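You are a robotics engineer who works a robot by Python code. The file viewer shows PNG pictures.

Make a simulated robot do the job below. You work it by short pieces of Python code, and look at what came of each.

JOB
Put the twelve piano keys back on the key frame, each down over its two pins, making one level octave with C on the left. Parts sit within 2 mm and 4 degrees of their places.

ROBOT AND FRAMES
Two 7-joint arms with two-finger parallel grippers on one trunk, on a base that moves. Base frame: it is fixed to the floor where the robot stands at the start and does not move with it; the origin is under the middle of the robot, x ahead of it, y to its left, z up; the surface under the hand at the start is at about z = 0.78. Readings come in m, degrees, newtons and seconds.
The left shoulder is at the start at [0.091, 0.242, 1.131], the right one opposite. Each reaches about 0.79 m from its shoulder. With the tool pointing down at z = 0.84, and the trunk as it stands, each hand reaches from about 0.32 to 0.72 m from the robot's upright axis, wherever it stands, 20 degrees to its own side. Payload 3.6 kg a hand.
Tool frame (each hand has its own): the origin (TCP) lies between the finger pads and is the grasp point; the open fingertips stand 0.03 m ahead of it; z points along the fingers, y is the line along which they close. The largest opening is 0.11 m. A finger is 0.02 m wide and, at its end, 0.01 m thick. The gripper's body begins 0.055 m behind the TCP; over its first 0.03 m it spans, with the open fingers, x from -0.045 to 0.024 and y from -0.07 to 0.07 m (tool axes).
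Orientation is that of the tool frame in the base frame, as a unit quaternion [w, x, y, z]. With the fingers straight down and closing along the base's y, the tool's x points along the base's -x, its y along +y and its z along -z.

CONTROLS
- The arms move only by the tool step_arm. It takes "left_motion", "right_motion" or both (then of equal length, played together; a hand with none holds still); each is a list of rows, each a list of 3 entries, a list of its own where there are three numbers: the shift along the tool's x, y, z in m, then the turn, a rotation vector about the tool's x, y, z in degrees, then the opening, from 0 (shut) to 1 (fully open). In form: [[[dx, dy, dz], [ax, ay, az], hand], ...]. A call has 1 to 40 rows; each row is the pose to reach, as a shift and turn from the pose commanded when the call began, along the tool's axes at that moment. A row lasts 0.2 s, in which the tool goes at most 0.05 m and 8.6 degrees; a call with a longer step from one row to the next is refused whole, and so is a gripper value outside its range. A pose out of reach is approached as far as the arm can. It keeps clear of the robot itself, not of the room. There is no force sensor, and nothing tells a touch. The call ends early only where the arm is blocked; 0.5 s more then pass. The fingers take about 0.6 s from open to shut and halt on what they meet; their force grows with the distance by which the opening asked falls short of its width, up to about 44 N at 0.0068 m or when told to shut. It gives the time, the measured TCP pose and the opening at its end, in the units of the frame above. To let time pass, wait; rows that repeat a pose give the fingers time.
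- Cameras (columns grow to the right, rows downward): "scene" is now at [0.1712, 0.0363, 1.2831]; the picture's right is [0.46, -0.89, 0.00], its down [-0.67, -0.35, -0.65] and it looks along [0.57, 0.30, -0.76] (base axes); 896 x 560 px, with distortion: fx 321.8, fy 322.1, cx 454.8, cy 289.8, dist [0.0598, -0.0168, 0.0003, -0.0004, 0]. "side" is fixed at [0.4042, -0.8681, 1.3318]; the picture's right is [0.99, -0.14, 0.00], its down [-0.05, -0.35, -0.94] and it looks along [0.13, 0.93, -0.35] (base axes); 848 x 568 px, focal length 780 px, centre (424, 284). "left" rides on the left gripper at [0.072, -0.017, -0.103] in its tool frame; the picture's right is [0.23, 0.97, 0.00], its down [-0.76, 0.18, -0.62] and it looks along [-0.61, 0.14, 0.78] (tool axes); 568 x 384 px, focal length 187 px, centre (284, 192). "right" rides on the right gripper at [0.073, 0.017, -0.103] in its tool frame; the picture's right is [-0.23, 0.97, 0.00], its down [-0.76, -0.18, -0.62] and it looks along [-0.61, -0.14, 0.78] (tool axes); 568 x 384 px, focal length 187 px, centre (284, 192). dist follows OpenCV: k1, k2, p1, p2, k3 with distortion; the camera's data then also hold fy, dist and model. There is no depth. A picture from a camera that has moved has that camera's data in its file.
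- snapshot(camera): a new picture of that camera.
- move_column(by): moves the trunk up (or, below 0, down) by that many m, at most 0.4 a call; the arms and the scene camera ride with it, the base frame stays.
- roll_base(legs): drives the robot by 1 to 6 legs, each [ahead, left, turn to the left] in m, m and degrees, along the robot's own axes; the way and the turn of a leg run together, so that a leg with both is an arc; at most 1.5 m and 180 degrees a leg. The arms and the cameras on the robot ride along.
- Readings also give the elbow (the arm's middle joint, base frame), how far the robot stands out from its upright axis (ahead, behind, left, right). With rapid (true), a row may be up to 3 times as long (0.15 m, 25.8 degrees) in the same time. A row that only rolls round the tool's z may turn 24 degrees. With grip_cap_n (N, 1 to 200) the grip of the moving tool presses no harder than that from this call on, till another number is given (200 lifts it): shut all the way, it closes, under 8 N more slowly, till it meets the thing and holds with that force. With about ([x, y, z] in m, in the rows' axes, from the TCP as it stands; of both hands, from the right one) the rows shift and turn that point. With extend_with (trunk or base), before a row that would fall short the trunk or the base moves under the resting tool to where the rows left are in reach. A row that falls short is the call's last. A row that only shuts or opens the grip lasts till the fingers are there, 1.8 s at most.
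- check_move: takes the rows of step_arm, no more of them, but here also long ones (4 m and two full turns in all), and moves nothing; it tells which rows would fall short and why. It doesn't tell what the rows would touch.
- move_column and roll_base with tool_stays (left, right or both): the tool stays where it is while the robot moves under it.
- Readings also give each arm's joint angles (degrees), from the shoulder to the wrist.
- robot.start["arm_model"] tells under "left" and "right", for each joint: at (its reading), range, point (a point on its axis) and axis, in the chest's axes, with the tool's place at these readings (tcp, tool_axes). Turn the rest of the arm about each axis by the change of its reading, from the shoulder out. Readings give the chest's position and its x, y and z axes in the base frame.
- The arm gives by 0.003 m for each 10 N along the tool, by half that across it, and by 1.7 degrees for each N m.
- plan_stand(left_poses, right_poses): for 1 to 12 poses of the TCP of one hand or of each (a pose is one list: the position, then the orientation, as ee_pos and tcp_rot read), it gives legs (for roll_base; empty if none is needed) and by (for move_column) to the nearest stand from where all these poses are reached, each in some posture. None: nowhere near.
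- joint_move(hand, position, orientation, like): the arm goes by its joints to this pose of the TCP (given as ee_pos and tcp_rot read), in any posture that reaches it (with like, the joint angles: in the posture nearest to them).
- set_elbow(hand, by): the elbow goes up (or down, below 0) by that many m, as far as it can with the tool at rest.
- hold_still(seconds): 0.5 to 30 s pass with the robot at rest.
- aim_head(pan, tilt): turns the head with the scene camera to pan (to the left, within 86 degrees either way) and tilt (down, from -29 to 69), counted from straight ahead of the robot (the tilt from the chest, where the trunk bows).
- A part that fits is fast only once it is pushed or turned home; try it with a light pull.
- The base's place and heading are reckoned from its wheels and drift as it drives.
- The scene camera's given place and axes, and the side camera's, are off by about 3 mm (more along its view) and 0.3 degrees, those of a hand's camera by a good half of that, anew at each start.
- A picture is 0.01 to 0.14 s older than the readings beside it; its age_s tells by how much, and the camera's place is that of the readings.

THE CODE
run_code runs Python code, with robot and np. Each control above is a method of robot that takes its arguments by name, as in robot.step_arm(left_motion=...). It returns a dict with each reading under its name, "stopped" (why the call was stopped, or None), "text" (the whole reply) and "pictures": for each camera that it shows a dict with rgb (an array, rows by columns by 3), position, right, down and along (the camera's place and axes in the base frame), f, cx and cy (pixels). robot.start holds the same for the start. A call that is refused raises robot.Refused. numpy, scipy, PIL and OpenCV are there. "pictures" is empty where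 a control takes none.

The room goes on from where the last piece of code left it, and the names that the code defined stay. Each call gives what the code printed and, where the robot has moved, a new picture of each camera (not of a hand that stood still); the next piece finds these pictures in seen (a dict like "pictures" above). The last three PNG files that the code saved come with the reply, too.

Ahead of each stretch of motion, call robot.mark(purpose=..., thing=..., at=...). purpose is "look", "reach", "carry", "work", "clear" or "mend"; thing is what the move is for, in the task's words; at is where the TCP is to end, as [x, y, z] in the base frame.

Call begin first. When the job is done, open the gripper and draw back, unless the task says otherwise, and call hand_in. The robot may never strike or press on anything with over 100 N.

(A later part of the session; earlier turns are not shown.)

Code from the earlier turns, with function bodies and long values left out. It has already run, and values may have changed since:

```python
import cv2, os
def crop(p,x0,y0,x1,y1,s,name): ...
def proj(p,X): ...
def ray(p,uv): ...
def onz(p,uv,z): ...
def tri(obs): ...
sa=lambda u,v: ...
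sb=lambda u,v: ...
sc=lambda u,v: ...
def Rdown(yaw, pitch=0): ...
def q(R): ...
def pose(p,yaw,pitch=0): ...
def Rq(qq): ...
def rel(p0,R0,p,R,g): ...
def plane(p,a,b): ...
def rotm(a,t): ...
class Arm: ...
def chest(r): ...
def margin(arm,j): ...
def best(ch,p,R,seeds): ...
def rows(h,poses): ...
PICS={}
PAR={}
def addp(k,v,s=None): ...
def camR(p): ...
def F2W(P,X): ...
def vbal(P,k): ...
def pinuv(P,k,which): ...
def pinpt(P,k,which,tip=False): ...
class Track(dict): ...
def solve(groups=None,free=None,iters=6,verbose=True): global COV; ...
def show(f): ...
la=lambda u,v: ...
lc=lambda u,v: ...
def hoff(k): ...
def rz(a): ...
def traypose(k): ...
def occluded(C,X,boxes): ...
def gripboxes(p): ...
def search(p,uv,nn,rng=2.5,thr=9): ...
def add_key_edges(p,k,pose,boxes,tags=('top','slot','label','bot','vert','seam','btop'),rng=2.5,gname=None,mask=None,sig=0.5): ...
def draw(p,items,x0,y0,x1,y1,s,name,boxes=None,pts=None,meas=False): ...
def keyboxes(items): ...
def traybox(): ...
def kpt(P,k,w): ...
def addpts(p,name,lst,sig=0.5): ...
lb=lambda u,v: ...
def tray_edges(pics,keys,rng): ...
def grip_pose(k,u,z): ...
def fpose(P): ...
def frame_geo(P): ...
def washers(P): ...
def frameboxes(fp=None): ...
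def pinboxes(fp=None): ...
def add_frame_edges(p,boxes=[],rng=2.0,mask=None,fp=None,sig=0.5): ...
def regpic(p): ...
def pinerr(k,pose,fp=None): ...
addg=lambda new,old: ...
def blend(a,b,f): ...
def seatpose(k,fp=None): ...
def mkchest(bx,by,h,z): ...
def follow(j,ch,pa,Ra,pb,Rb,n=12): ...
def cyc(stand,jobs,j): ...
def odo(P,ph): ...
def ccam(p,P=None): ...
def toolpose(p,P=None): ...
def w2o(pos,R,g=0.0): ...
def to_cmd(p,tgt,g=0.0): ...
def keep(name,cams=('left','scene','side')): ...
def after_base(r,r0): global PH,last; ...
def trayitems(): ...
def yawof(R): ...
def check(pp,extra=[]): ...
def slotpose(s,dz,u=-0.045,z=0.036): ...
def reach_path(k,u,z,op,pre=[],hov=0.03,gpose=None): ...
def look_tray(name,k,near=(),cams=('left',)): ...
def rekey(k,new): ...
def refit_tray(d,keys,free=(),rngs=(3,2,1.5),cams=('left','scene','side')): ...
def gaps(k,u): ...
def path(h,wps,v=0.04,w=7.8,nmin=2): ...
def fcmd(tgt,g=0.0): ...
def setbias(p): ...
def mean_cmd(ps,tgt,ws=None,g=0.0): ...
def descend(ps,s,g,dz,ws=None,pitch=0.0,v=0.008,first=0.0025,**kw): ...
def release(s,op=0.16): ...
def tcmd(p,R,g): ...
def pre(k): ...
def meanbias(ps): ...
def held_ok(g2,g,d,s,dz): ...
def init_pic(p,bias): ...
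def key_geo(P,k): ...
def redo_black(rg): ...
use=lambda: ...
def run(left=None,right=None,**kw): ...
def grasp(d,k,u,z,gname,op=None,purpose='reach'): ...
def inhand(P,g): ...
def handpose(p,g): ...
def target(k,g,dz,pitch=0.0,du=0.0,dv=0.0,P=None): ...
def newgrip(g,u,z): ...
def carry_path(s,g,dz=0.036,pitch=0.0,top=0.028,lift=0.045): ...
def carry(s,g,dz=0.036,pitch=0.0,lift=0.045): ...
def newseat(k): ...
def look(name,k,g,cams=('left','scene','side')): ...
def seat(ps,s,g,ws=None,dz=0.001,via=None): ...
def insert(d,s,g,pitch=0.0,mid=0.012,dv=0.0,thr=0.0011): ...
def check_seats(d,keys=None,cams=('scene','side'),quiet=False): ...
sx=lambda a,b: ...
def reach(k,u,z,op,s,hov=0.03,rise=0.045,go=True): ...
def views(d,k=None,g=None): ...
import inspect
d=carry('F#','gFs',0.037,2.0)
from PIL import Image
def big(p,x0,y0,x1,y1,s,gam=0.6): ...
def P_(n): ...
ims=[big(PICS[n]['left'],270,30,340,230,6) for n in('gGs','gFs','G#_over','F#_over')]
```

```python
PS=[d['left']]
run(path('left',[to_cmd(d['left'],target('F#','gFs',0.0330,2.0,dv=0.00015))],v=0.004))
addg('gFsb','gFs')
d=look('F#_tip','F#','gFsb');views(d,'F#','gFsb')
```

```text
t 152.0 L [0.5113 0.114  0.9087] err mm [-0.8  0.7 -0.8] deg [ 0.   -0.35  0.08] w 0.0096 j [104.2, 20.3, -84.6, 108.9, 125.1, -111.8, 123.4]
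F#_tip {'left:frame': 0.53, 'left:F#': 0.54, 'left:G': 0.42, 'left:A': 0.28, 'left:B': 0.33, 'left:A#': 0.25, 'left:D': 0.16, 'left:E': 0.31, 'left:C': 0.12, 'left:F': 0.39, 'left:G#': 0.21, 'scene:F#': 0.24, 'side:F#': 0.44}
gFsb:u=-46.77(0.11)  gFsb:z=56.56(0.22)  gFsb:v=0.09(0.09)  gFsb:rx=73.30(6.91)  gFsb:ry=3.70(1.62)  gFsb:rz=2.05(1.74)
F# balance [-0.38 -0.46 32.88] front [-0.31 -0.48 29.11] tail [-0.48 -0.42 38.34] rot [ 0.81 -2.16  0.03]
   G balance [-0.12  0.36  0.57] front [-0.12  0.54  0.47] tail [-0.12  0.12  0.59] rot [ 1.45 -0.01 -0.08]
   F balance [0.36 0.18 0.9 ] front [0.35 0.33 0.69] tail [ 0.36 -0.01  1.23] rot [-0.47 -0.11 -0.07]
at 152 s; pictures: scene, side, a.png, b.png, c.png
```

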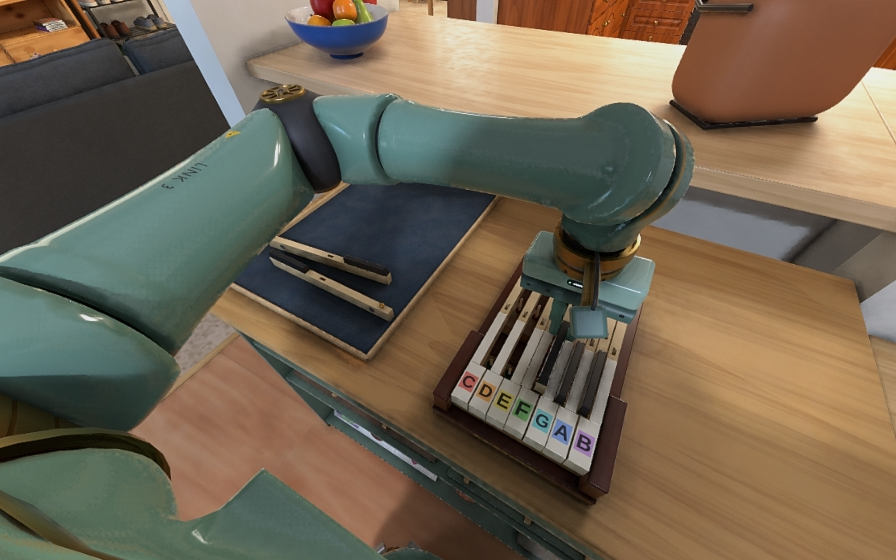

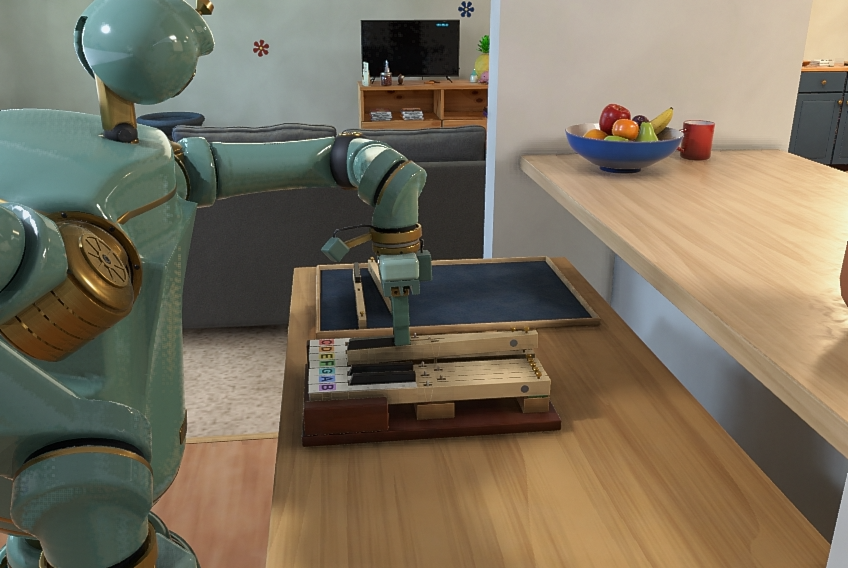

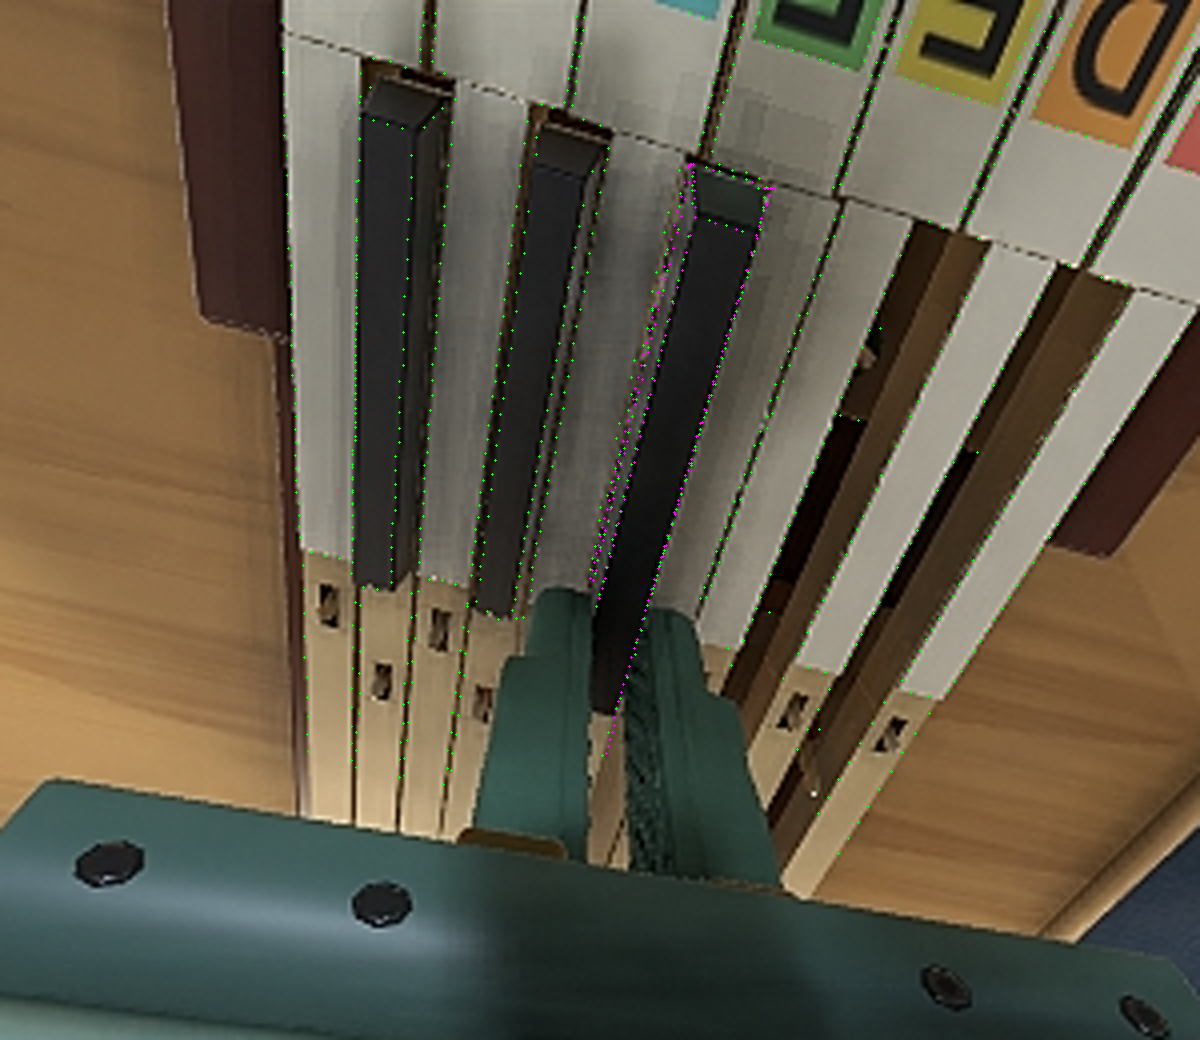

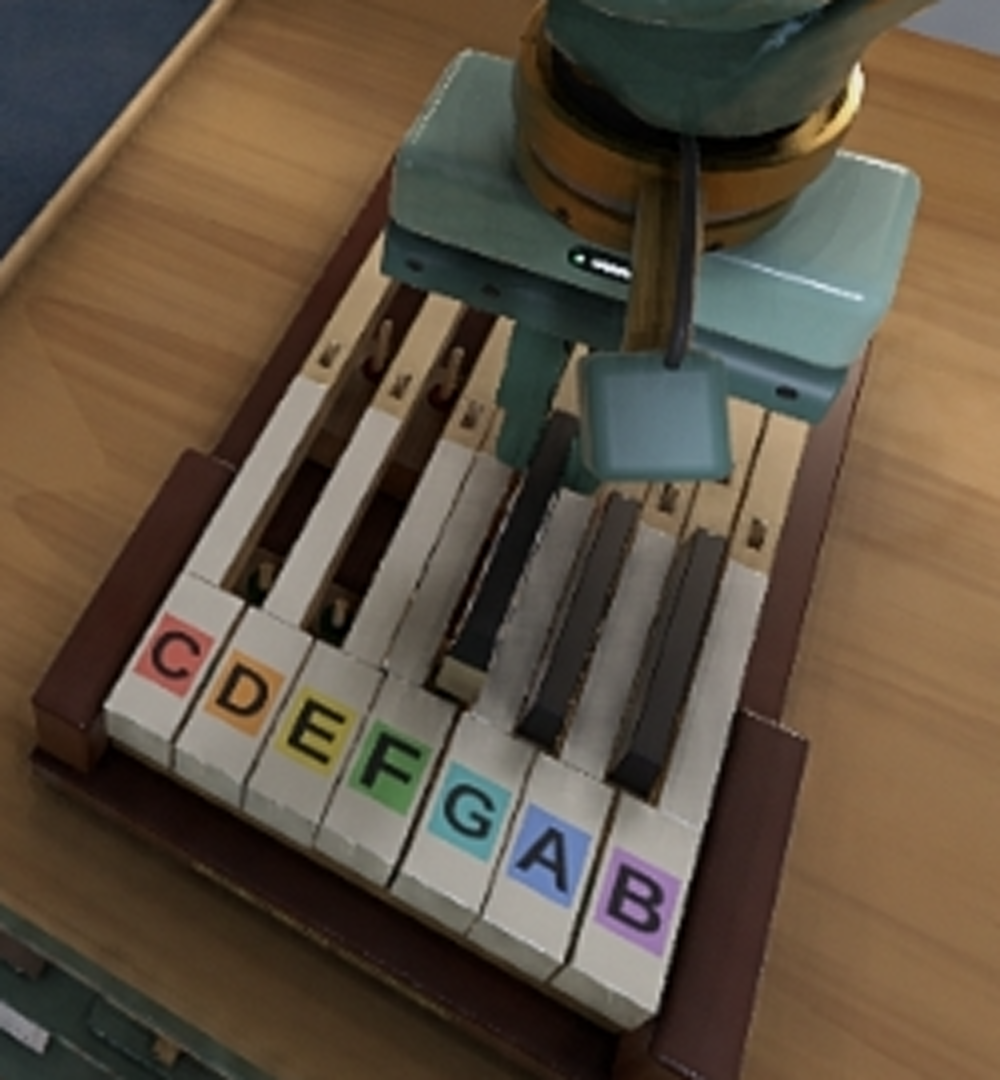

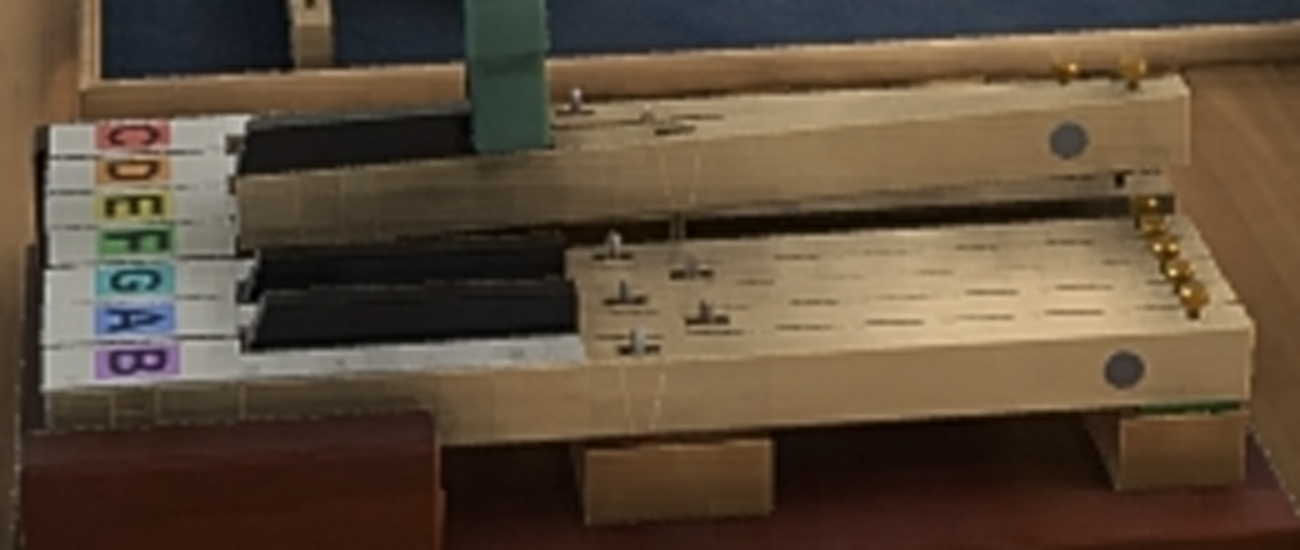

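```python
for s in('u','z','v','rx','ry','rz'): PAR['gFs:'+s]=0.5*(PAR['gFs:'+s]+PAR['gFsb:'+s])
PS.append(d['left'])
descend(PS,'F#','gFs',0.016,[0.35,0.65],2.0,v=0.007,first=0.0012,dv=0.00015)
addg('gFs2','gFs');d=look('F#_mid','F#','gFs2');PS.append(d['left'])
print(held_ok('gFs2','gFs',d,'F#',0.016));views(d,'F#','gFs2')
```

```text
t 153.1 L [0.5125 0.1151 0.8924] err mm [ 0.   0.9 -0.3] deg [ 0.12 -0.24 -0.03] w 0.0096 j [101.8, 20.8, -85.0, 109.1, 122.1, -110.5, 122.1]
F#_mid {'left:frame': 0.69, 'left:F#': 0.51, 'left:G': 0.19, 'left:A': 0.28, 'left:B': 0.24, 'left:A#': 0.23, 'left:D': 0.18, 'left:E': 0.27, 'left:C': 0.15, 'left:F': 0.41, 'left:G#': 0.29, 'scene:F#': 0.43, 'side:F#': 0.4}
gFs2:u=-46.74(0.10)  gFs2:z=56.24(0.20)  gFs2:v=0.06(0.09)  gFs2:rx=61.31(6.94)  gFs2:ry=4.69(1.65)  gFs2:rz=0.82(1.74)
F# balance [ 0.34  0.33 16.64] front [ 0.4   0.55 13.26] tail [ 0.26  0.03 21.53] rot [-0.32 -1.93 -0.13]
   G balance [-0.05  0.26  0.55] front [-0.05  0.5   0.44] tail [-0.05 -0.03  0.58] rot [ 1.76 -0.01 -0.1 ]
   F balance [0.36 0.21 0.51] front [0.36 0.18 0.46] tail [0.36 0.25 0.66] rot [-0.57 -0.05  0.01]
True
at 153 s; pictures: scene, left, side, a.png, b.png, c.png
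```

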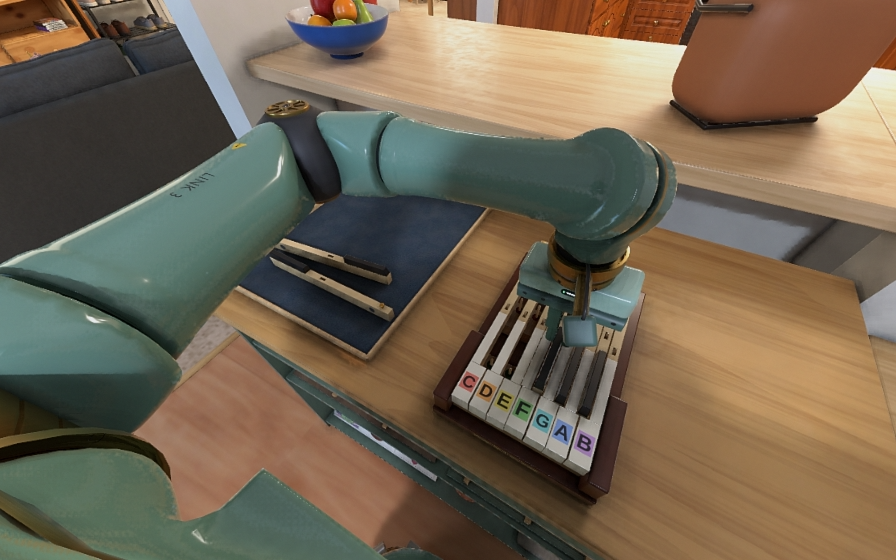

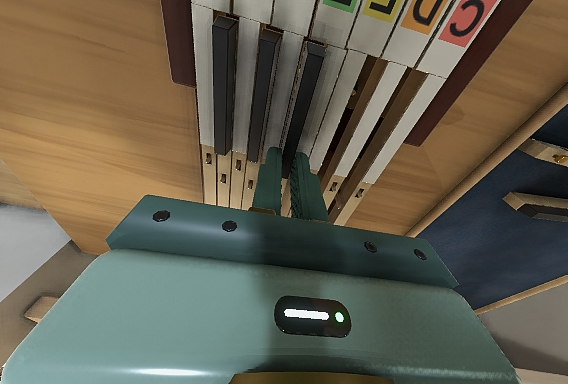

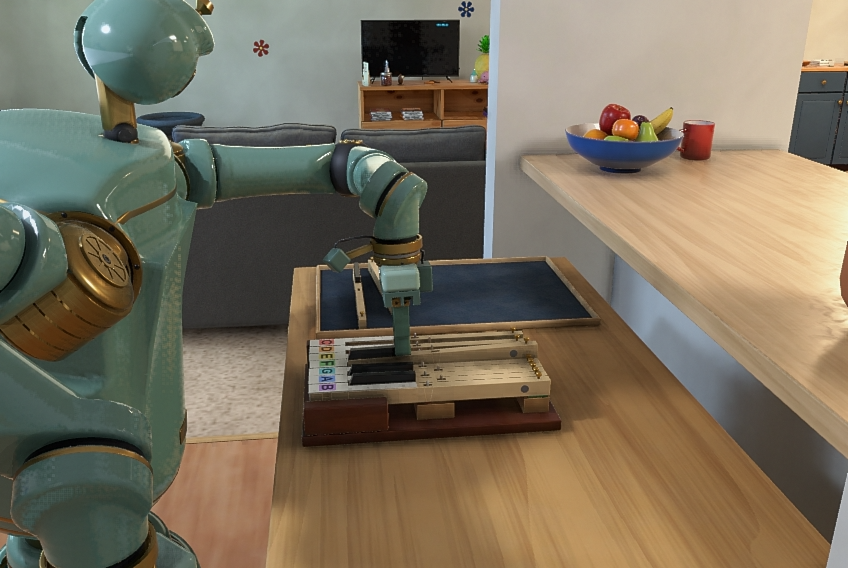

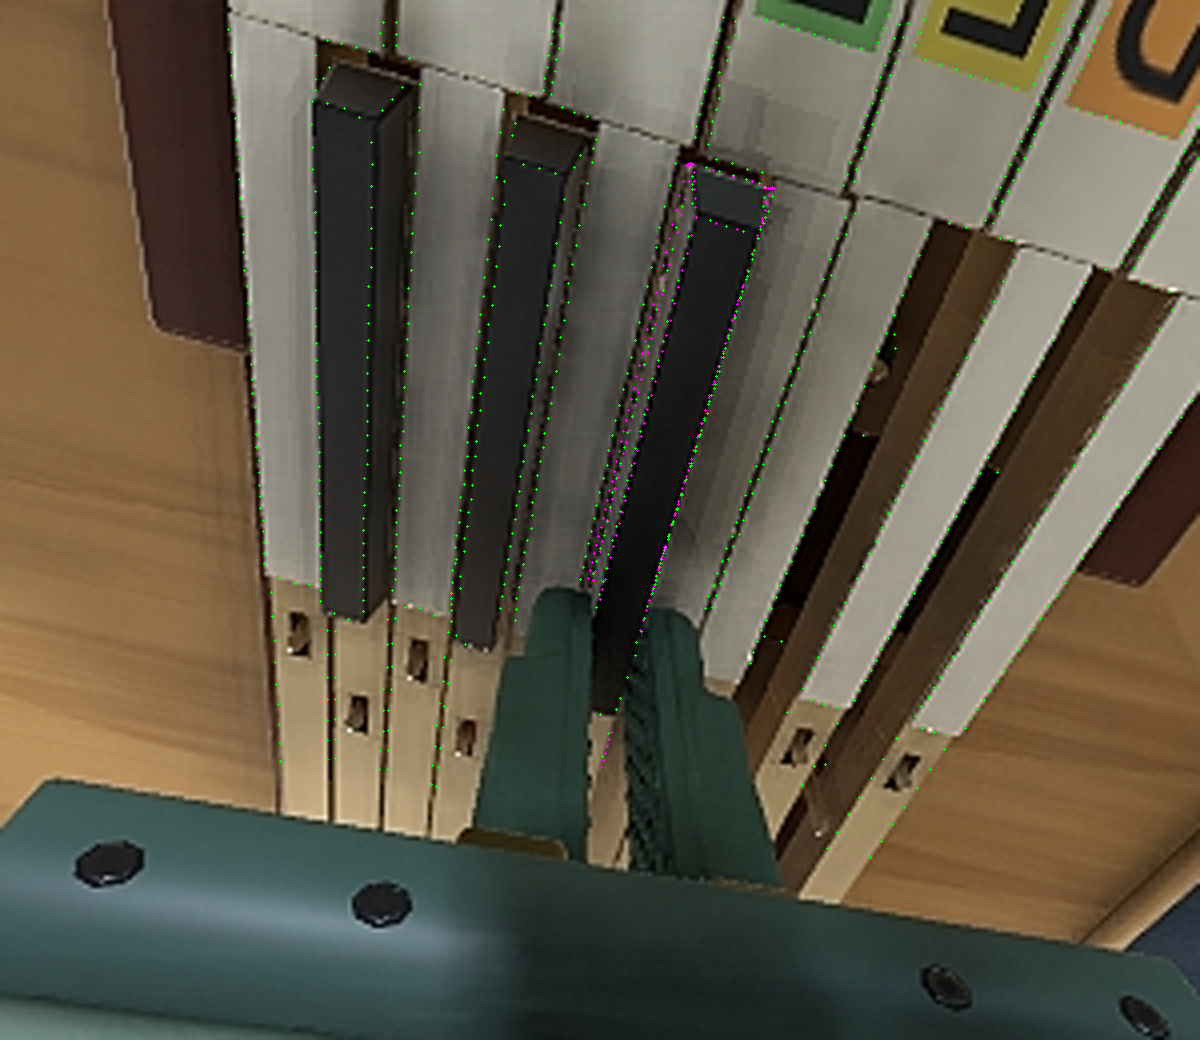

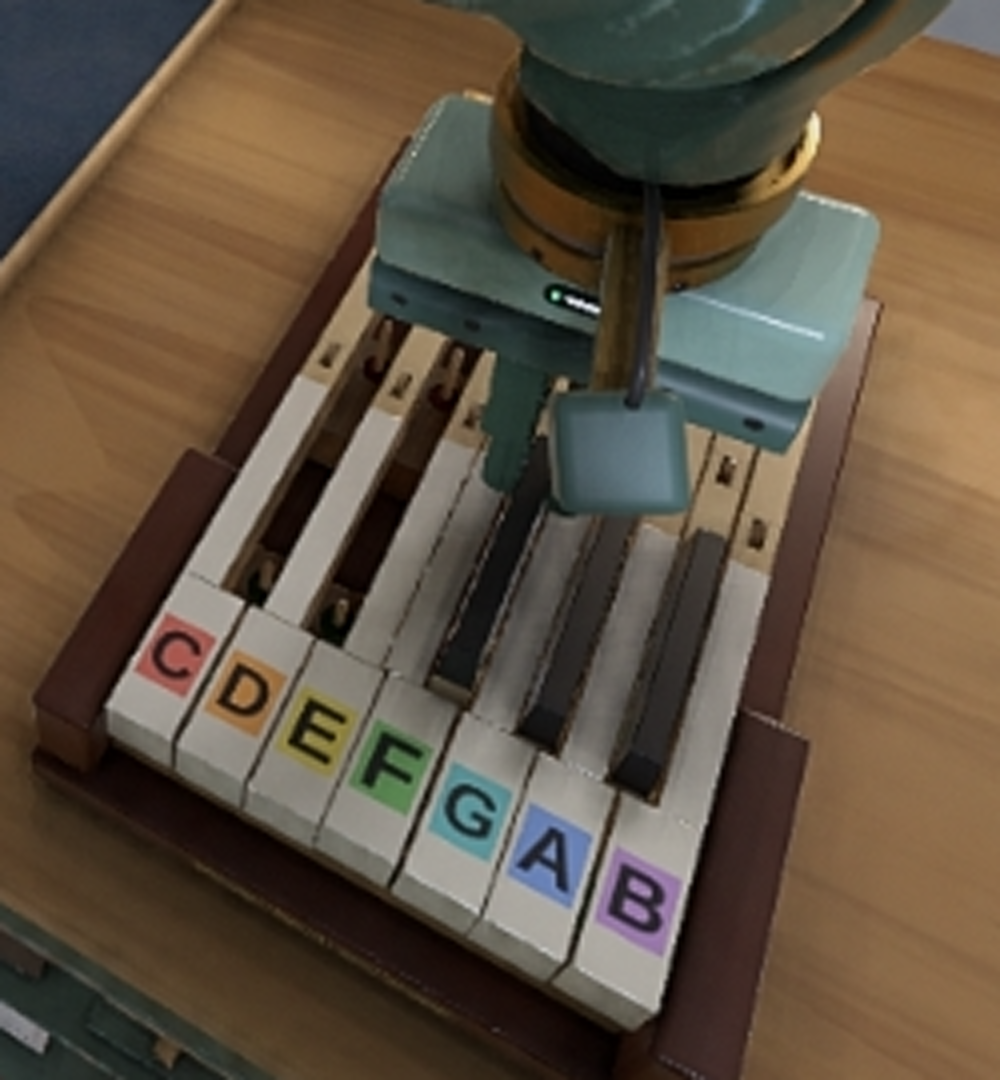

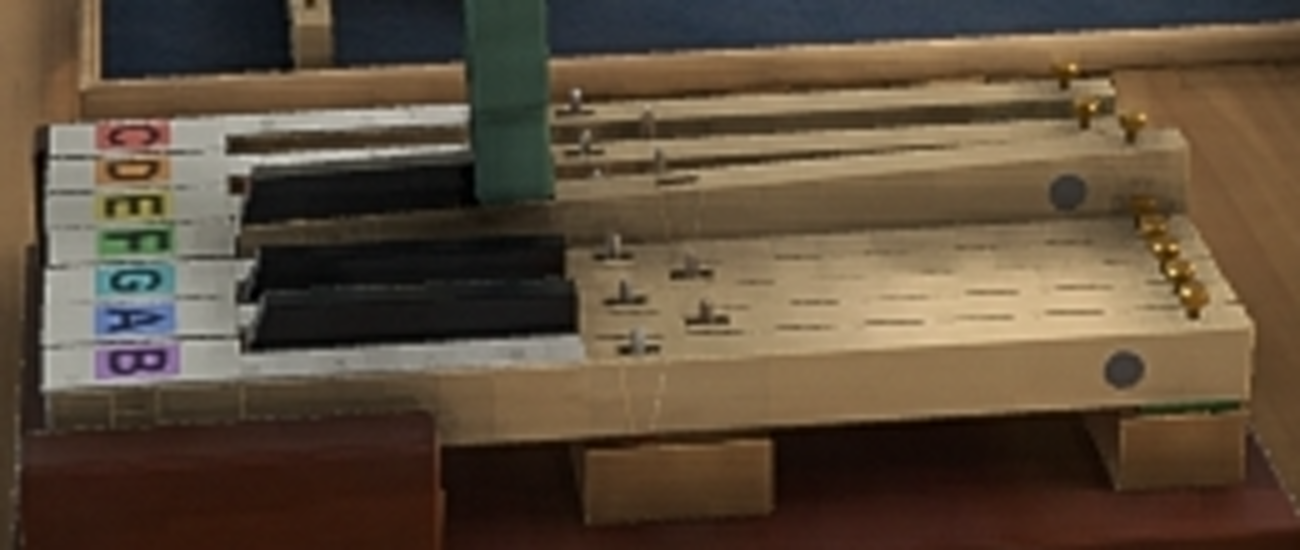

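```python
PAR['gFs:rx']=0.065
d,ok=seat(PS,'F#','gFs',ws=[0.2,0.3,0.5],dz=0.0022,via=(0.008,1.5))
views(d,'F#','gFs3')
```

```text
t 154.2 L [0.5145 0.1149 0.879 ] err mm [ 0.3  1.2 -1.3] deg [ 0.16 -0.07 -0.14] w 0.0096 j [100.2, 20.5, -85.5, 107.2, 122.1, -110.1, 120.4]
F#_seat {'left:frame': 0.78, 'left:F#': 0.68, 'left:G': 0.34, 'left:A': 0.31, 'left:B': 0.28, 'left:A#': 0.22, 'left:D': 0.13, 'left:E': 0.25, 'left:C': 0.14, 'left:F': 0.28, 'left:G#': 0.29, 'scene:F#': 0.84, 'side:F#': 0.44}
gFs3:u=-46.37(0.13)  gFs3:z=55.88(0.21)  gFs3:v=0.23(0.09)  gFs3:rx=98.49(7.46)  gFs3:ry=1.66(1.85)  gFs3:rz=3.54(1.76)
F# balance [0.08 1.94 2.11] front [0.08 1.79 2.04] tail [0.08 2.14 2.22] rot [ 2.09 -0.04  0.08]
   G balance [-0.14  0.02  0.45] front [-0.15  0.31  0.27] tail [-0.14 -0.34  0.6 ] rot [ 1.05 -0.05 -0.12]
   F balance [0.28 0.1  0.44] front [0.27 0.3  0.46] tail [ 0.28 -0.13  0.5 ] rot [-0.53 -0.02 -0.08]
seated True
at 154 s; pictures: scene, left, side, a.png, b.png, c.png
```

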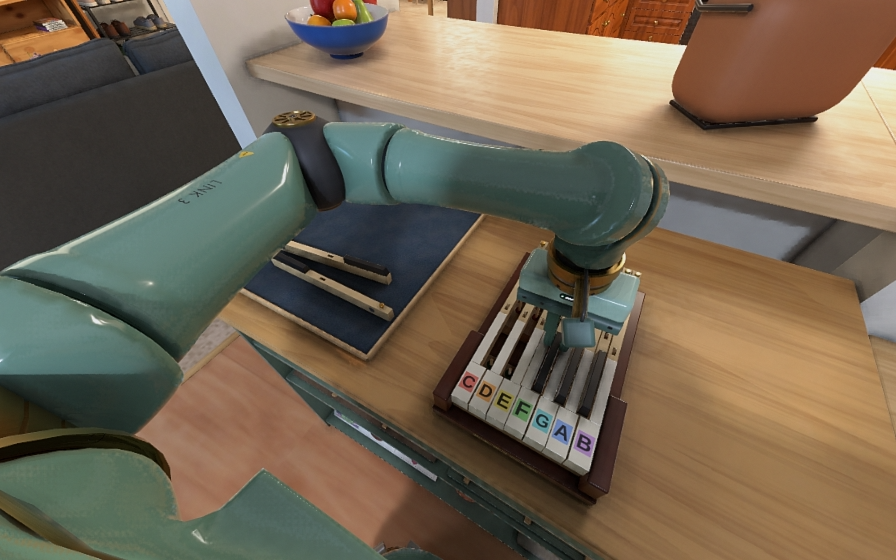

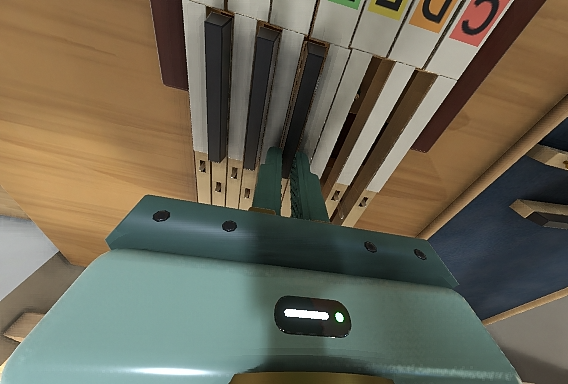

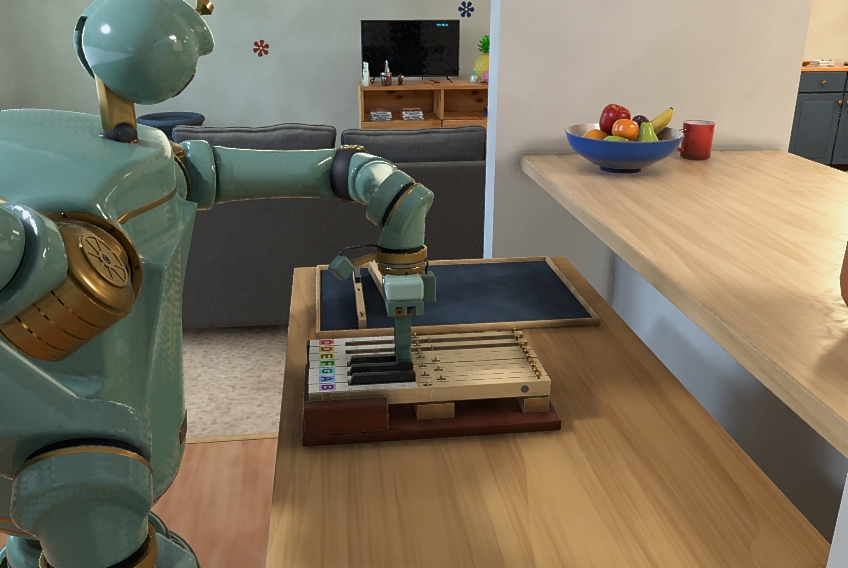

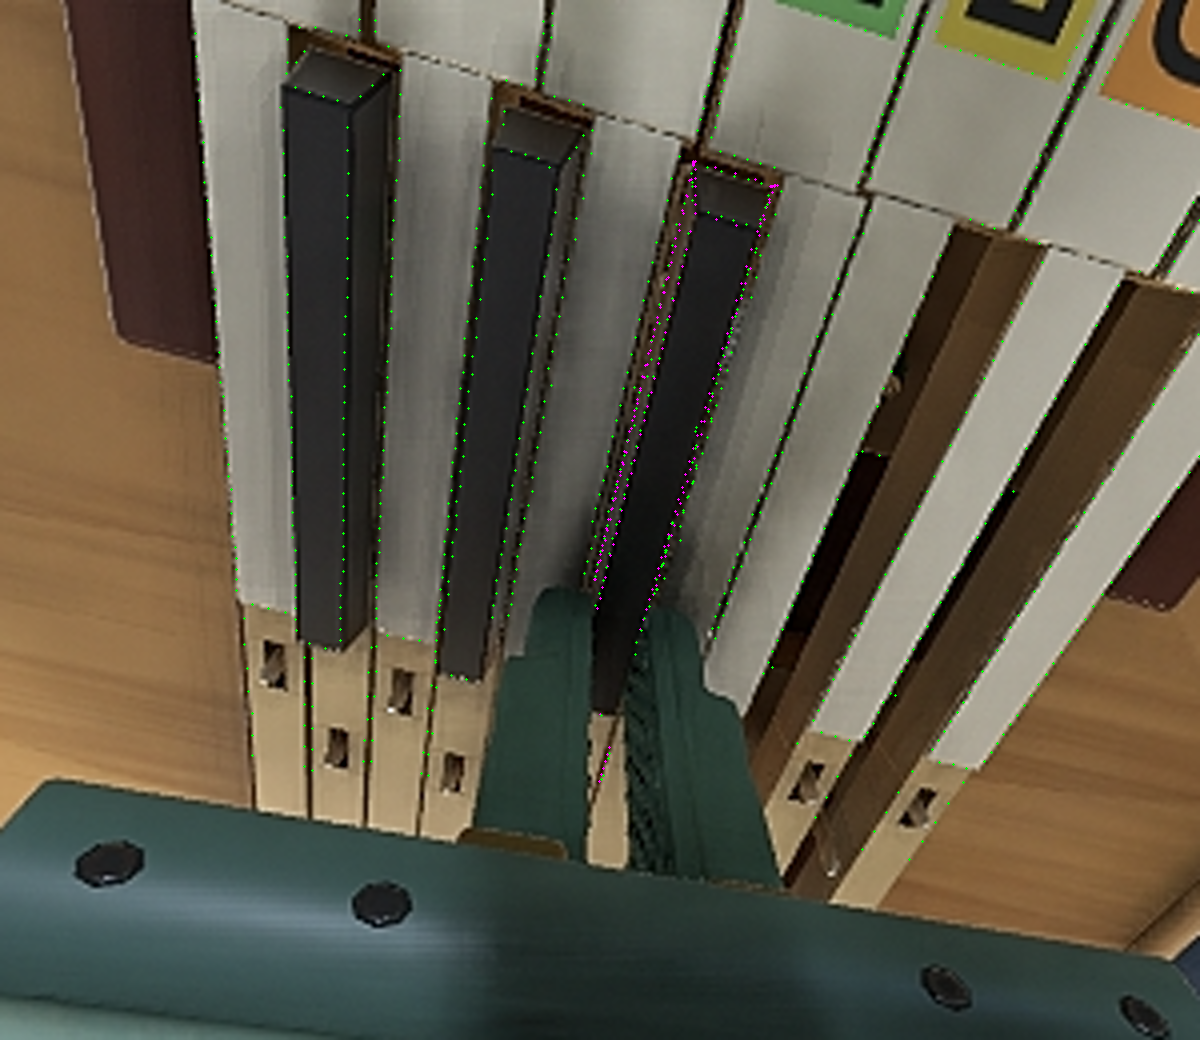

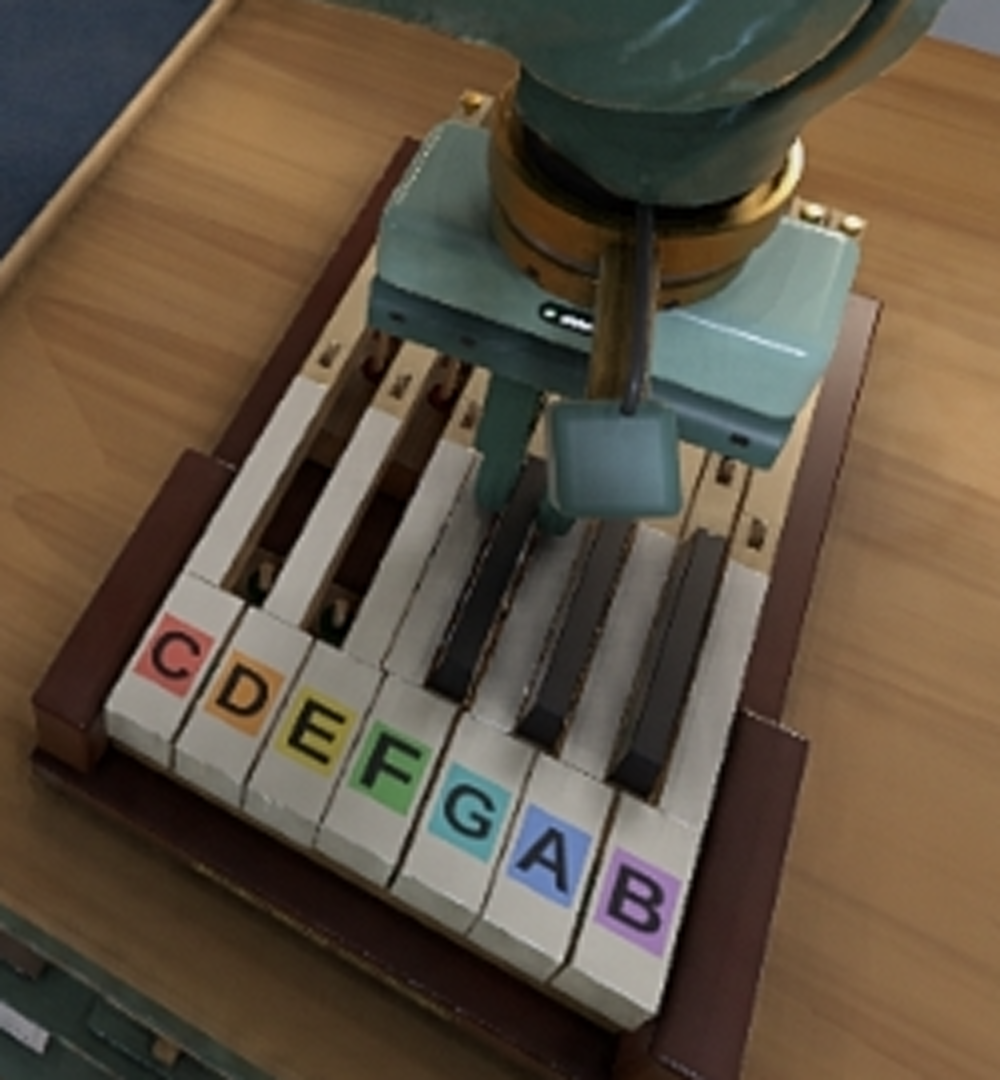

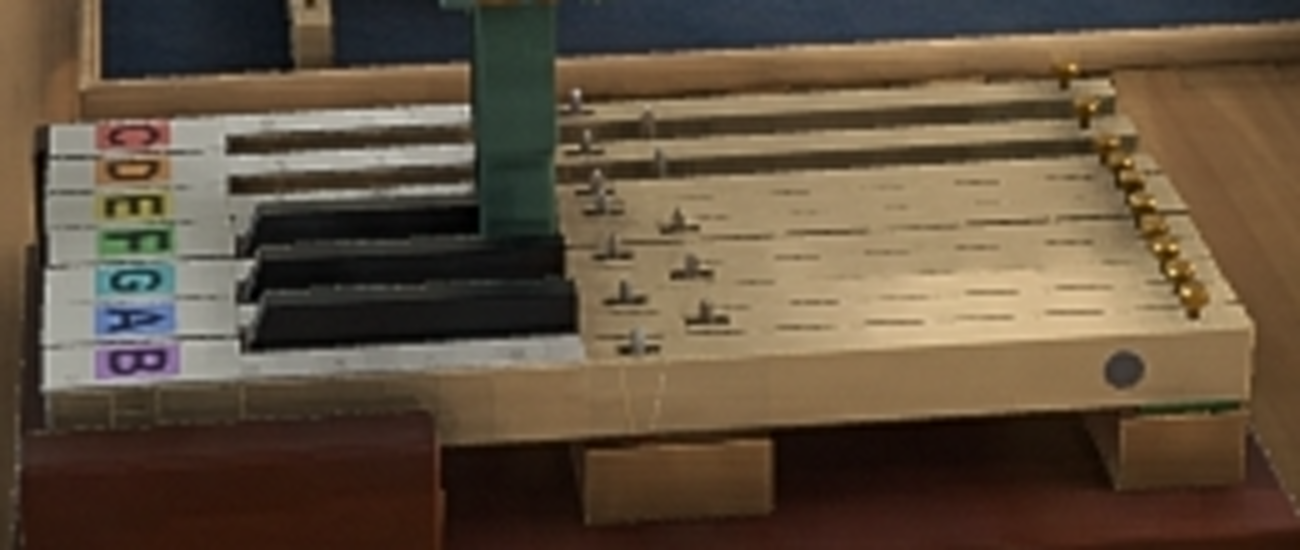

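```python
meanbias(PS+[d['left']])
release('F#',0.14)
ok,pp=reach('b2',-0.047,0.026,0.16,'D#',hov=0.022,rise=0.03)
print(ok)
if ok: d=pre('b2')
```

```text
bias [ 1.058  -1.1315 -0.4196] [ 0.0103  0.0625 -0.019 ]
t 154.8 L [0.5132 0.1146 0.8797] err mm [-1.   0.9 -0.6] deg [ 0.16 -0.07 -0.14] w 0.0155 j [100.3, 20.4, -85.4, 107.1, 122.2, -110.1, 120.3]
18 every row is in reach
t 158.7 L [0.531  0.4945 0.8625] err mm [ 0.5  2.  -0.8] deg [ 0.17 -0.15 -0.12] w 0.0177 j [106.6, 74.6, -95.9, 107.2, 121.1, -103.3, 159.9]
True
G balance [-0.03 -0.06  0.35] front [-0.05  0.47  0.18] tail [-0.04 -0.72  0.48] rot [ 1.14 -0.05 -0.23]
A balance [-0.36  0.34  0.26] front [-0.36  0.68  0.31] tail [-0.36 -0.08  0.22] rot [ 0.94  0.01 -0.15]
B balance [-0.17 -0.53  0.98] front [-0.15 -0.08  1.  ] tail [-0.17 -1.1   0.96] rot [ 0.1   0.01 -0.2 ]
A# balance [-0.29  0.35  0.64] front [-0.29  1.12  0.95] tail [-0.29 -0.77  0.18] rot [ 1.27  0.18 -0.44]
D balance [-0.56 -0.63  0.99] front [-0.56 -0.18  1.01] tail [-0.56 -1.19  0.99] rot [-0.81  0.   -0.19]
E balance [-0.47  0.33  0.68] front [-0.47  0.2   0.45] tail [-0.47  0.5   0.95] rot [-0.28 -0.09  0.06]
C balance [-0.31  0.07  1.  ] front [-0.32  0.47  1.13] tail [-0.31 -0.43  0.95] rot [-0.94  0.02 -0.17]
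F balance [0.28 0.15 0.39] front [0.26 0.5  0.51] tail [ 0.28 -0.29  0.2 ] rot [ 0.21  0.06 -0.15]
G# balance [-0.27  0.08  0.72] front [-0.27  1.08  0.92] tail [-0.28 -1.37  0.41] rot [-0.18  0.12 -0.57]
F# balance [ 0.08 -0.45  0.65] front [ 0.08 -0.28  0.85] tail [ 0.08 -0.71  0.35] rot [-0.24  0.12 -0.1 ]
{'b2_pre_scene:frame': (31, 0.39), 'b2_pre_scene:G': (133, 0.61), 'b2_pre_scene:A': (133, 0.58), 'b2_pre_scene:B': (143, 0.32), 'b2_pre_scene:A#': (101, 0.86), 'b2_pre_scene:D': (125, 0.21), 'b2_pre_scene:E': (126, 0.52), 'b2_pre_scene:C': (152, 0.15), 'b2_pre_scene:F': (130, 0.67), 'b2_pre_scene:G#': (105, 0.6), 'b2_pre_scene:F#': (110, 0.81), 'b2_pre_left:b1': (133, 0.14), 'b2_pre_left:b2': (107, 0.26)}
tool in key axes [-44.72  -0.88  78.66] rot [-0.27 -0.16 -0.1 ]
at 159 s; pictures: scene, left, side, b.png, c.png, a.png
```

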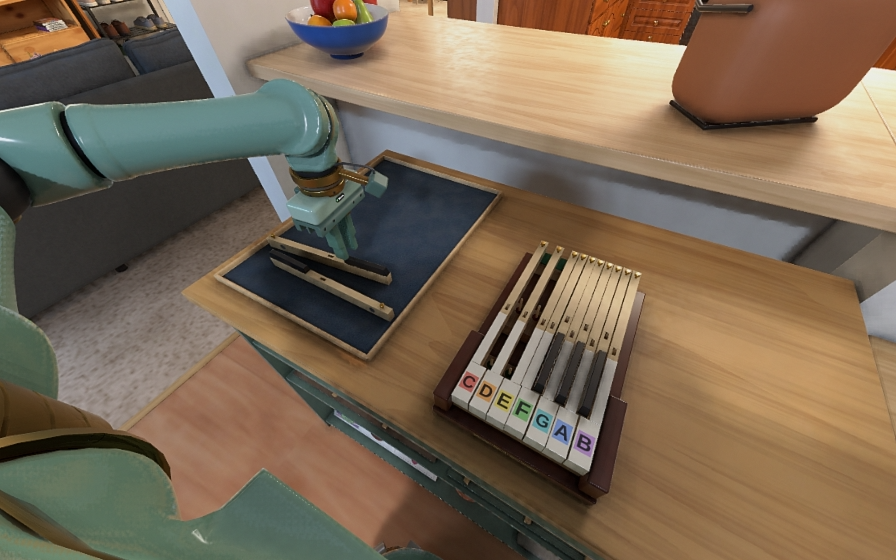

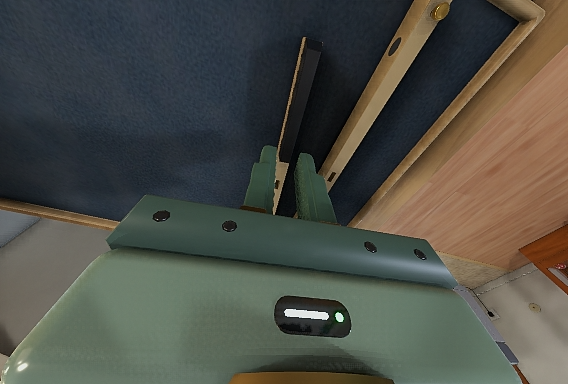

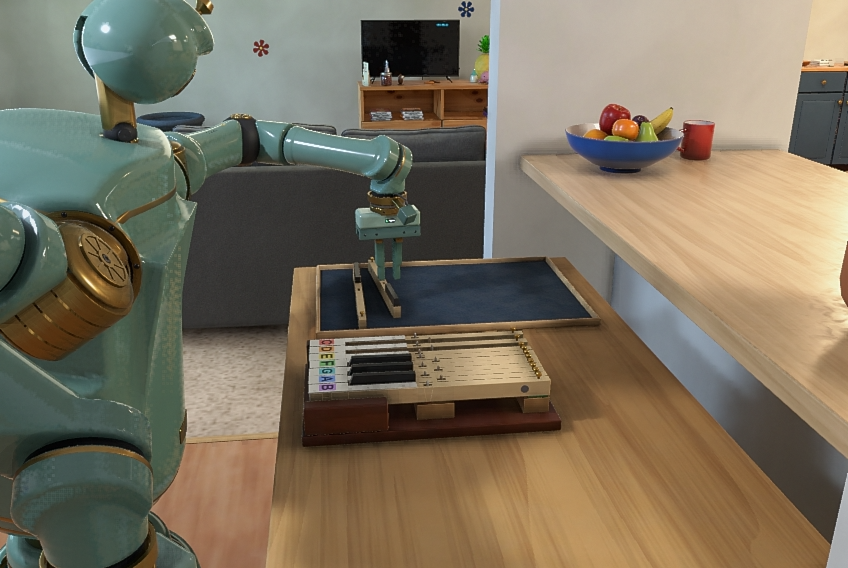

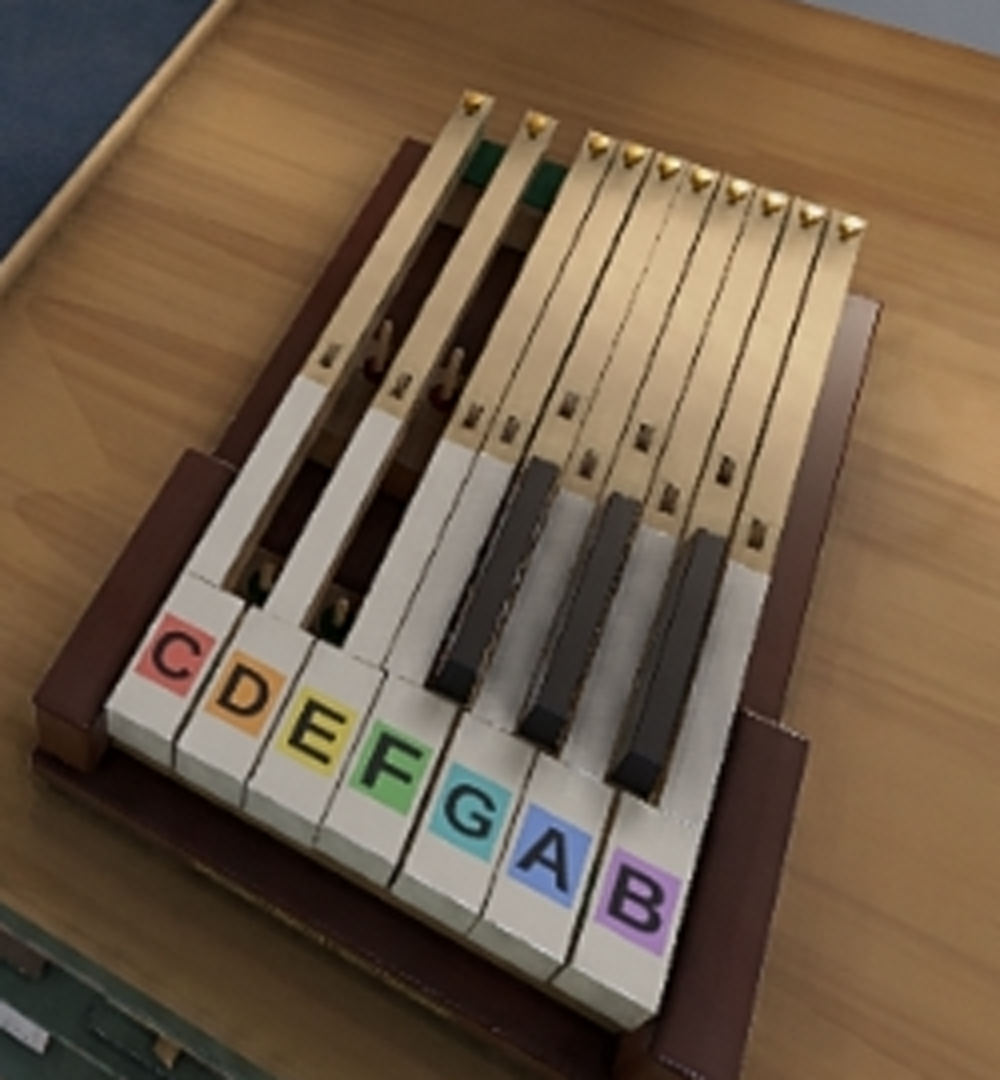

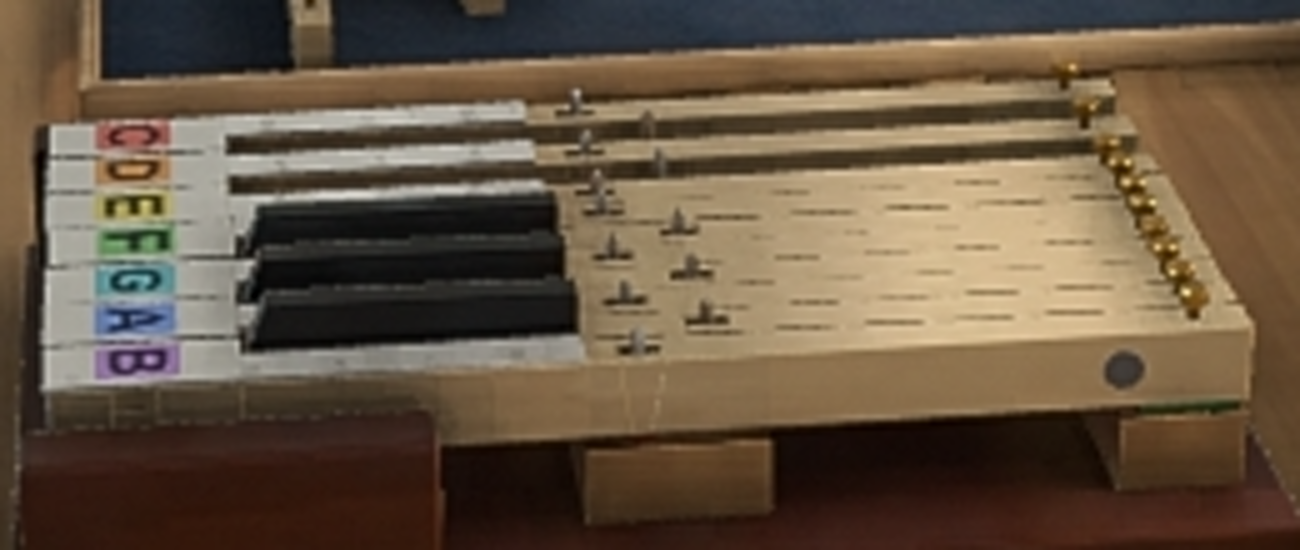

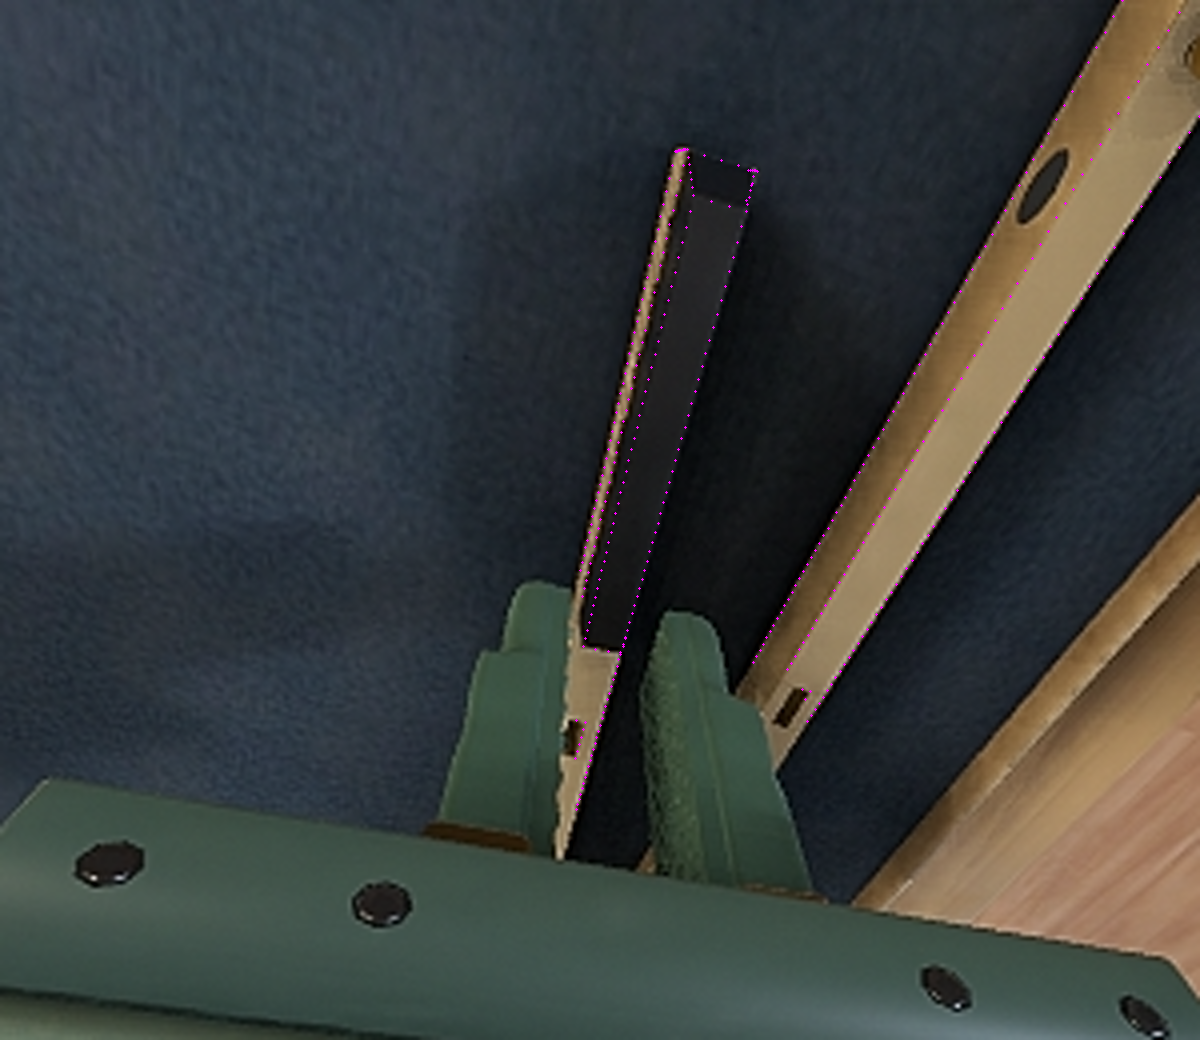

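```python
r=grasp(d,'b2',-0.047,0.025,'gDs')
d=carry('D#','gDs',0.037,2.0)
```

```text
3 every row is in reach
t 159.7 L [0.5316 0.4916 0.8394] err mm [ 1.7  1.4 -0.2] deg [ 0.25 -0.01 -0.22] w 0.0177 j [103.5, 73.9, -96.5, 106.6, 118.0, -99.4, 158.4]
t 160.5 L [0.5315 0.4914 0.8397] err mm [1.6 1.2 0.1] deg [-0.07 -0.02 -0.22] w 0.0096 j [103.4, 74.1, -96.4, 106.6, 118.0, -99.1, 158.2]
{'gDs_left:b': (99, 0.35)}
gDs:u=-47.61(0.11)  gDs:z=54.91(0.59)  gDs:v=-0.01(0.13)  gDs:rx=-12.32(6.12)  gDs:ry=0.15(4.52)  gDs:rz=-0.91(1.90)
18 every row is in reach
t 164.5 L [0.5122 0.1518 0.9108] err mm [ 0.1 -0.8 -1.3] deg [0.1  0.   0.17] w 0.0096 j [105.0, 24.9, -84.8, 111.6, 129.2, -117.4, 124.8]
D#_over {'left:frame': 0.84, 'left:D#': 0.65, 'left:G': 0.38, 'left:A': 0.31, 'left:B': 0.18, 'left:A#': 0.19, 'left:D': 0.29, 'left:E': 0.35, 'left:C': 0.14, 'left:F': 0.39, 'left:G#': 0.24, 'left:F#': 0.51, 'scene:D#': 0.44, 'side:D#': 0.4}
gDs:u=-47.41(0.10)  gDs:z=54.93(0.24)  gDs:v=-0.18(0.10)  gDs:rx=-5.53(5.40)  gDs:ry=-2.30(1.69)  gDs:rz=-0.96(1.83)
D# balance [ 0.11 -1.03 36.93] front [ 0.18 -1.1  33.3 ] tail [ 0.02 -0.94 42.19] rot [ 0.49 -2.08  0.05]
   D balance [-0.45 -0.48  0.81] front [-0.45 -0.39  0.69] tail [-0.45 -0.59  0.99] rot [-0.53 -0.06 -0.04]
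   E balance [-0.42  0.3   0.54] front [-0.42  0.25  0.49] tail [-0.42  0.36  0.66] rot [ 0.93 -0.04  0.02]
at 164 s; pictures: scene, left, side, a.png, b.png, c.png
```

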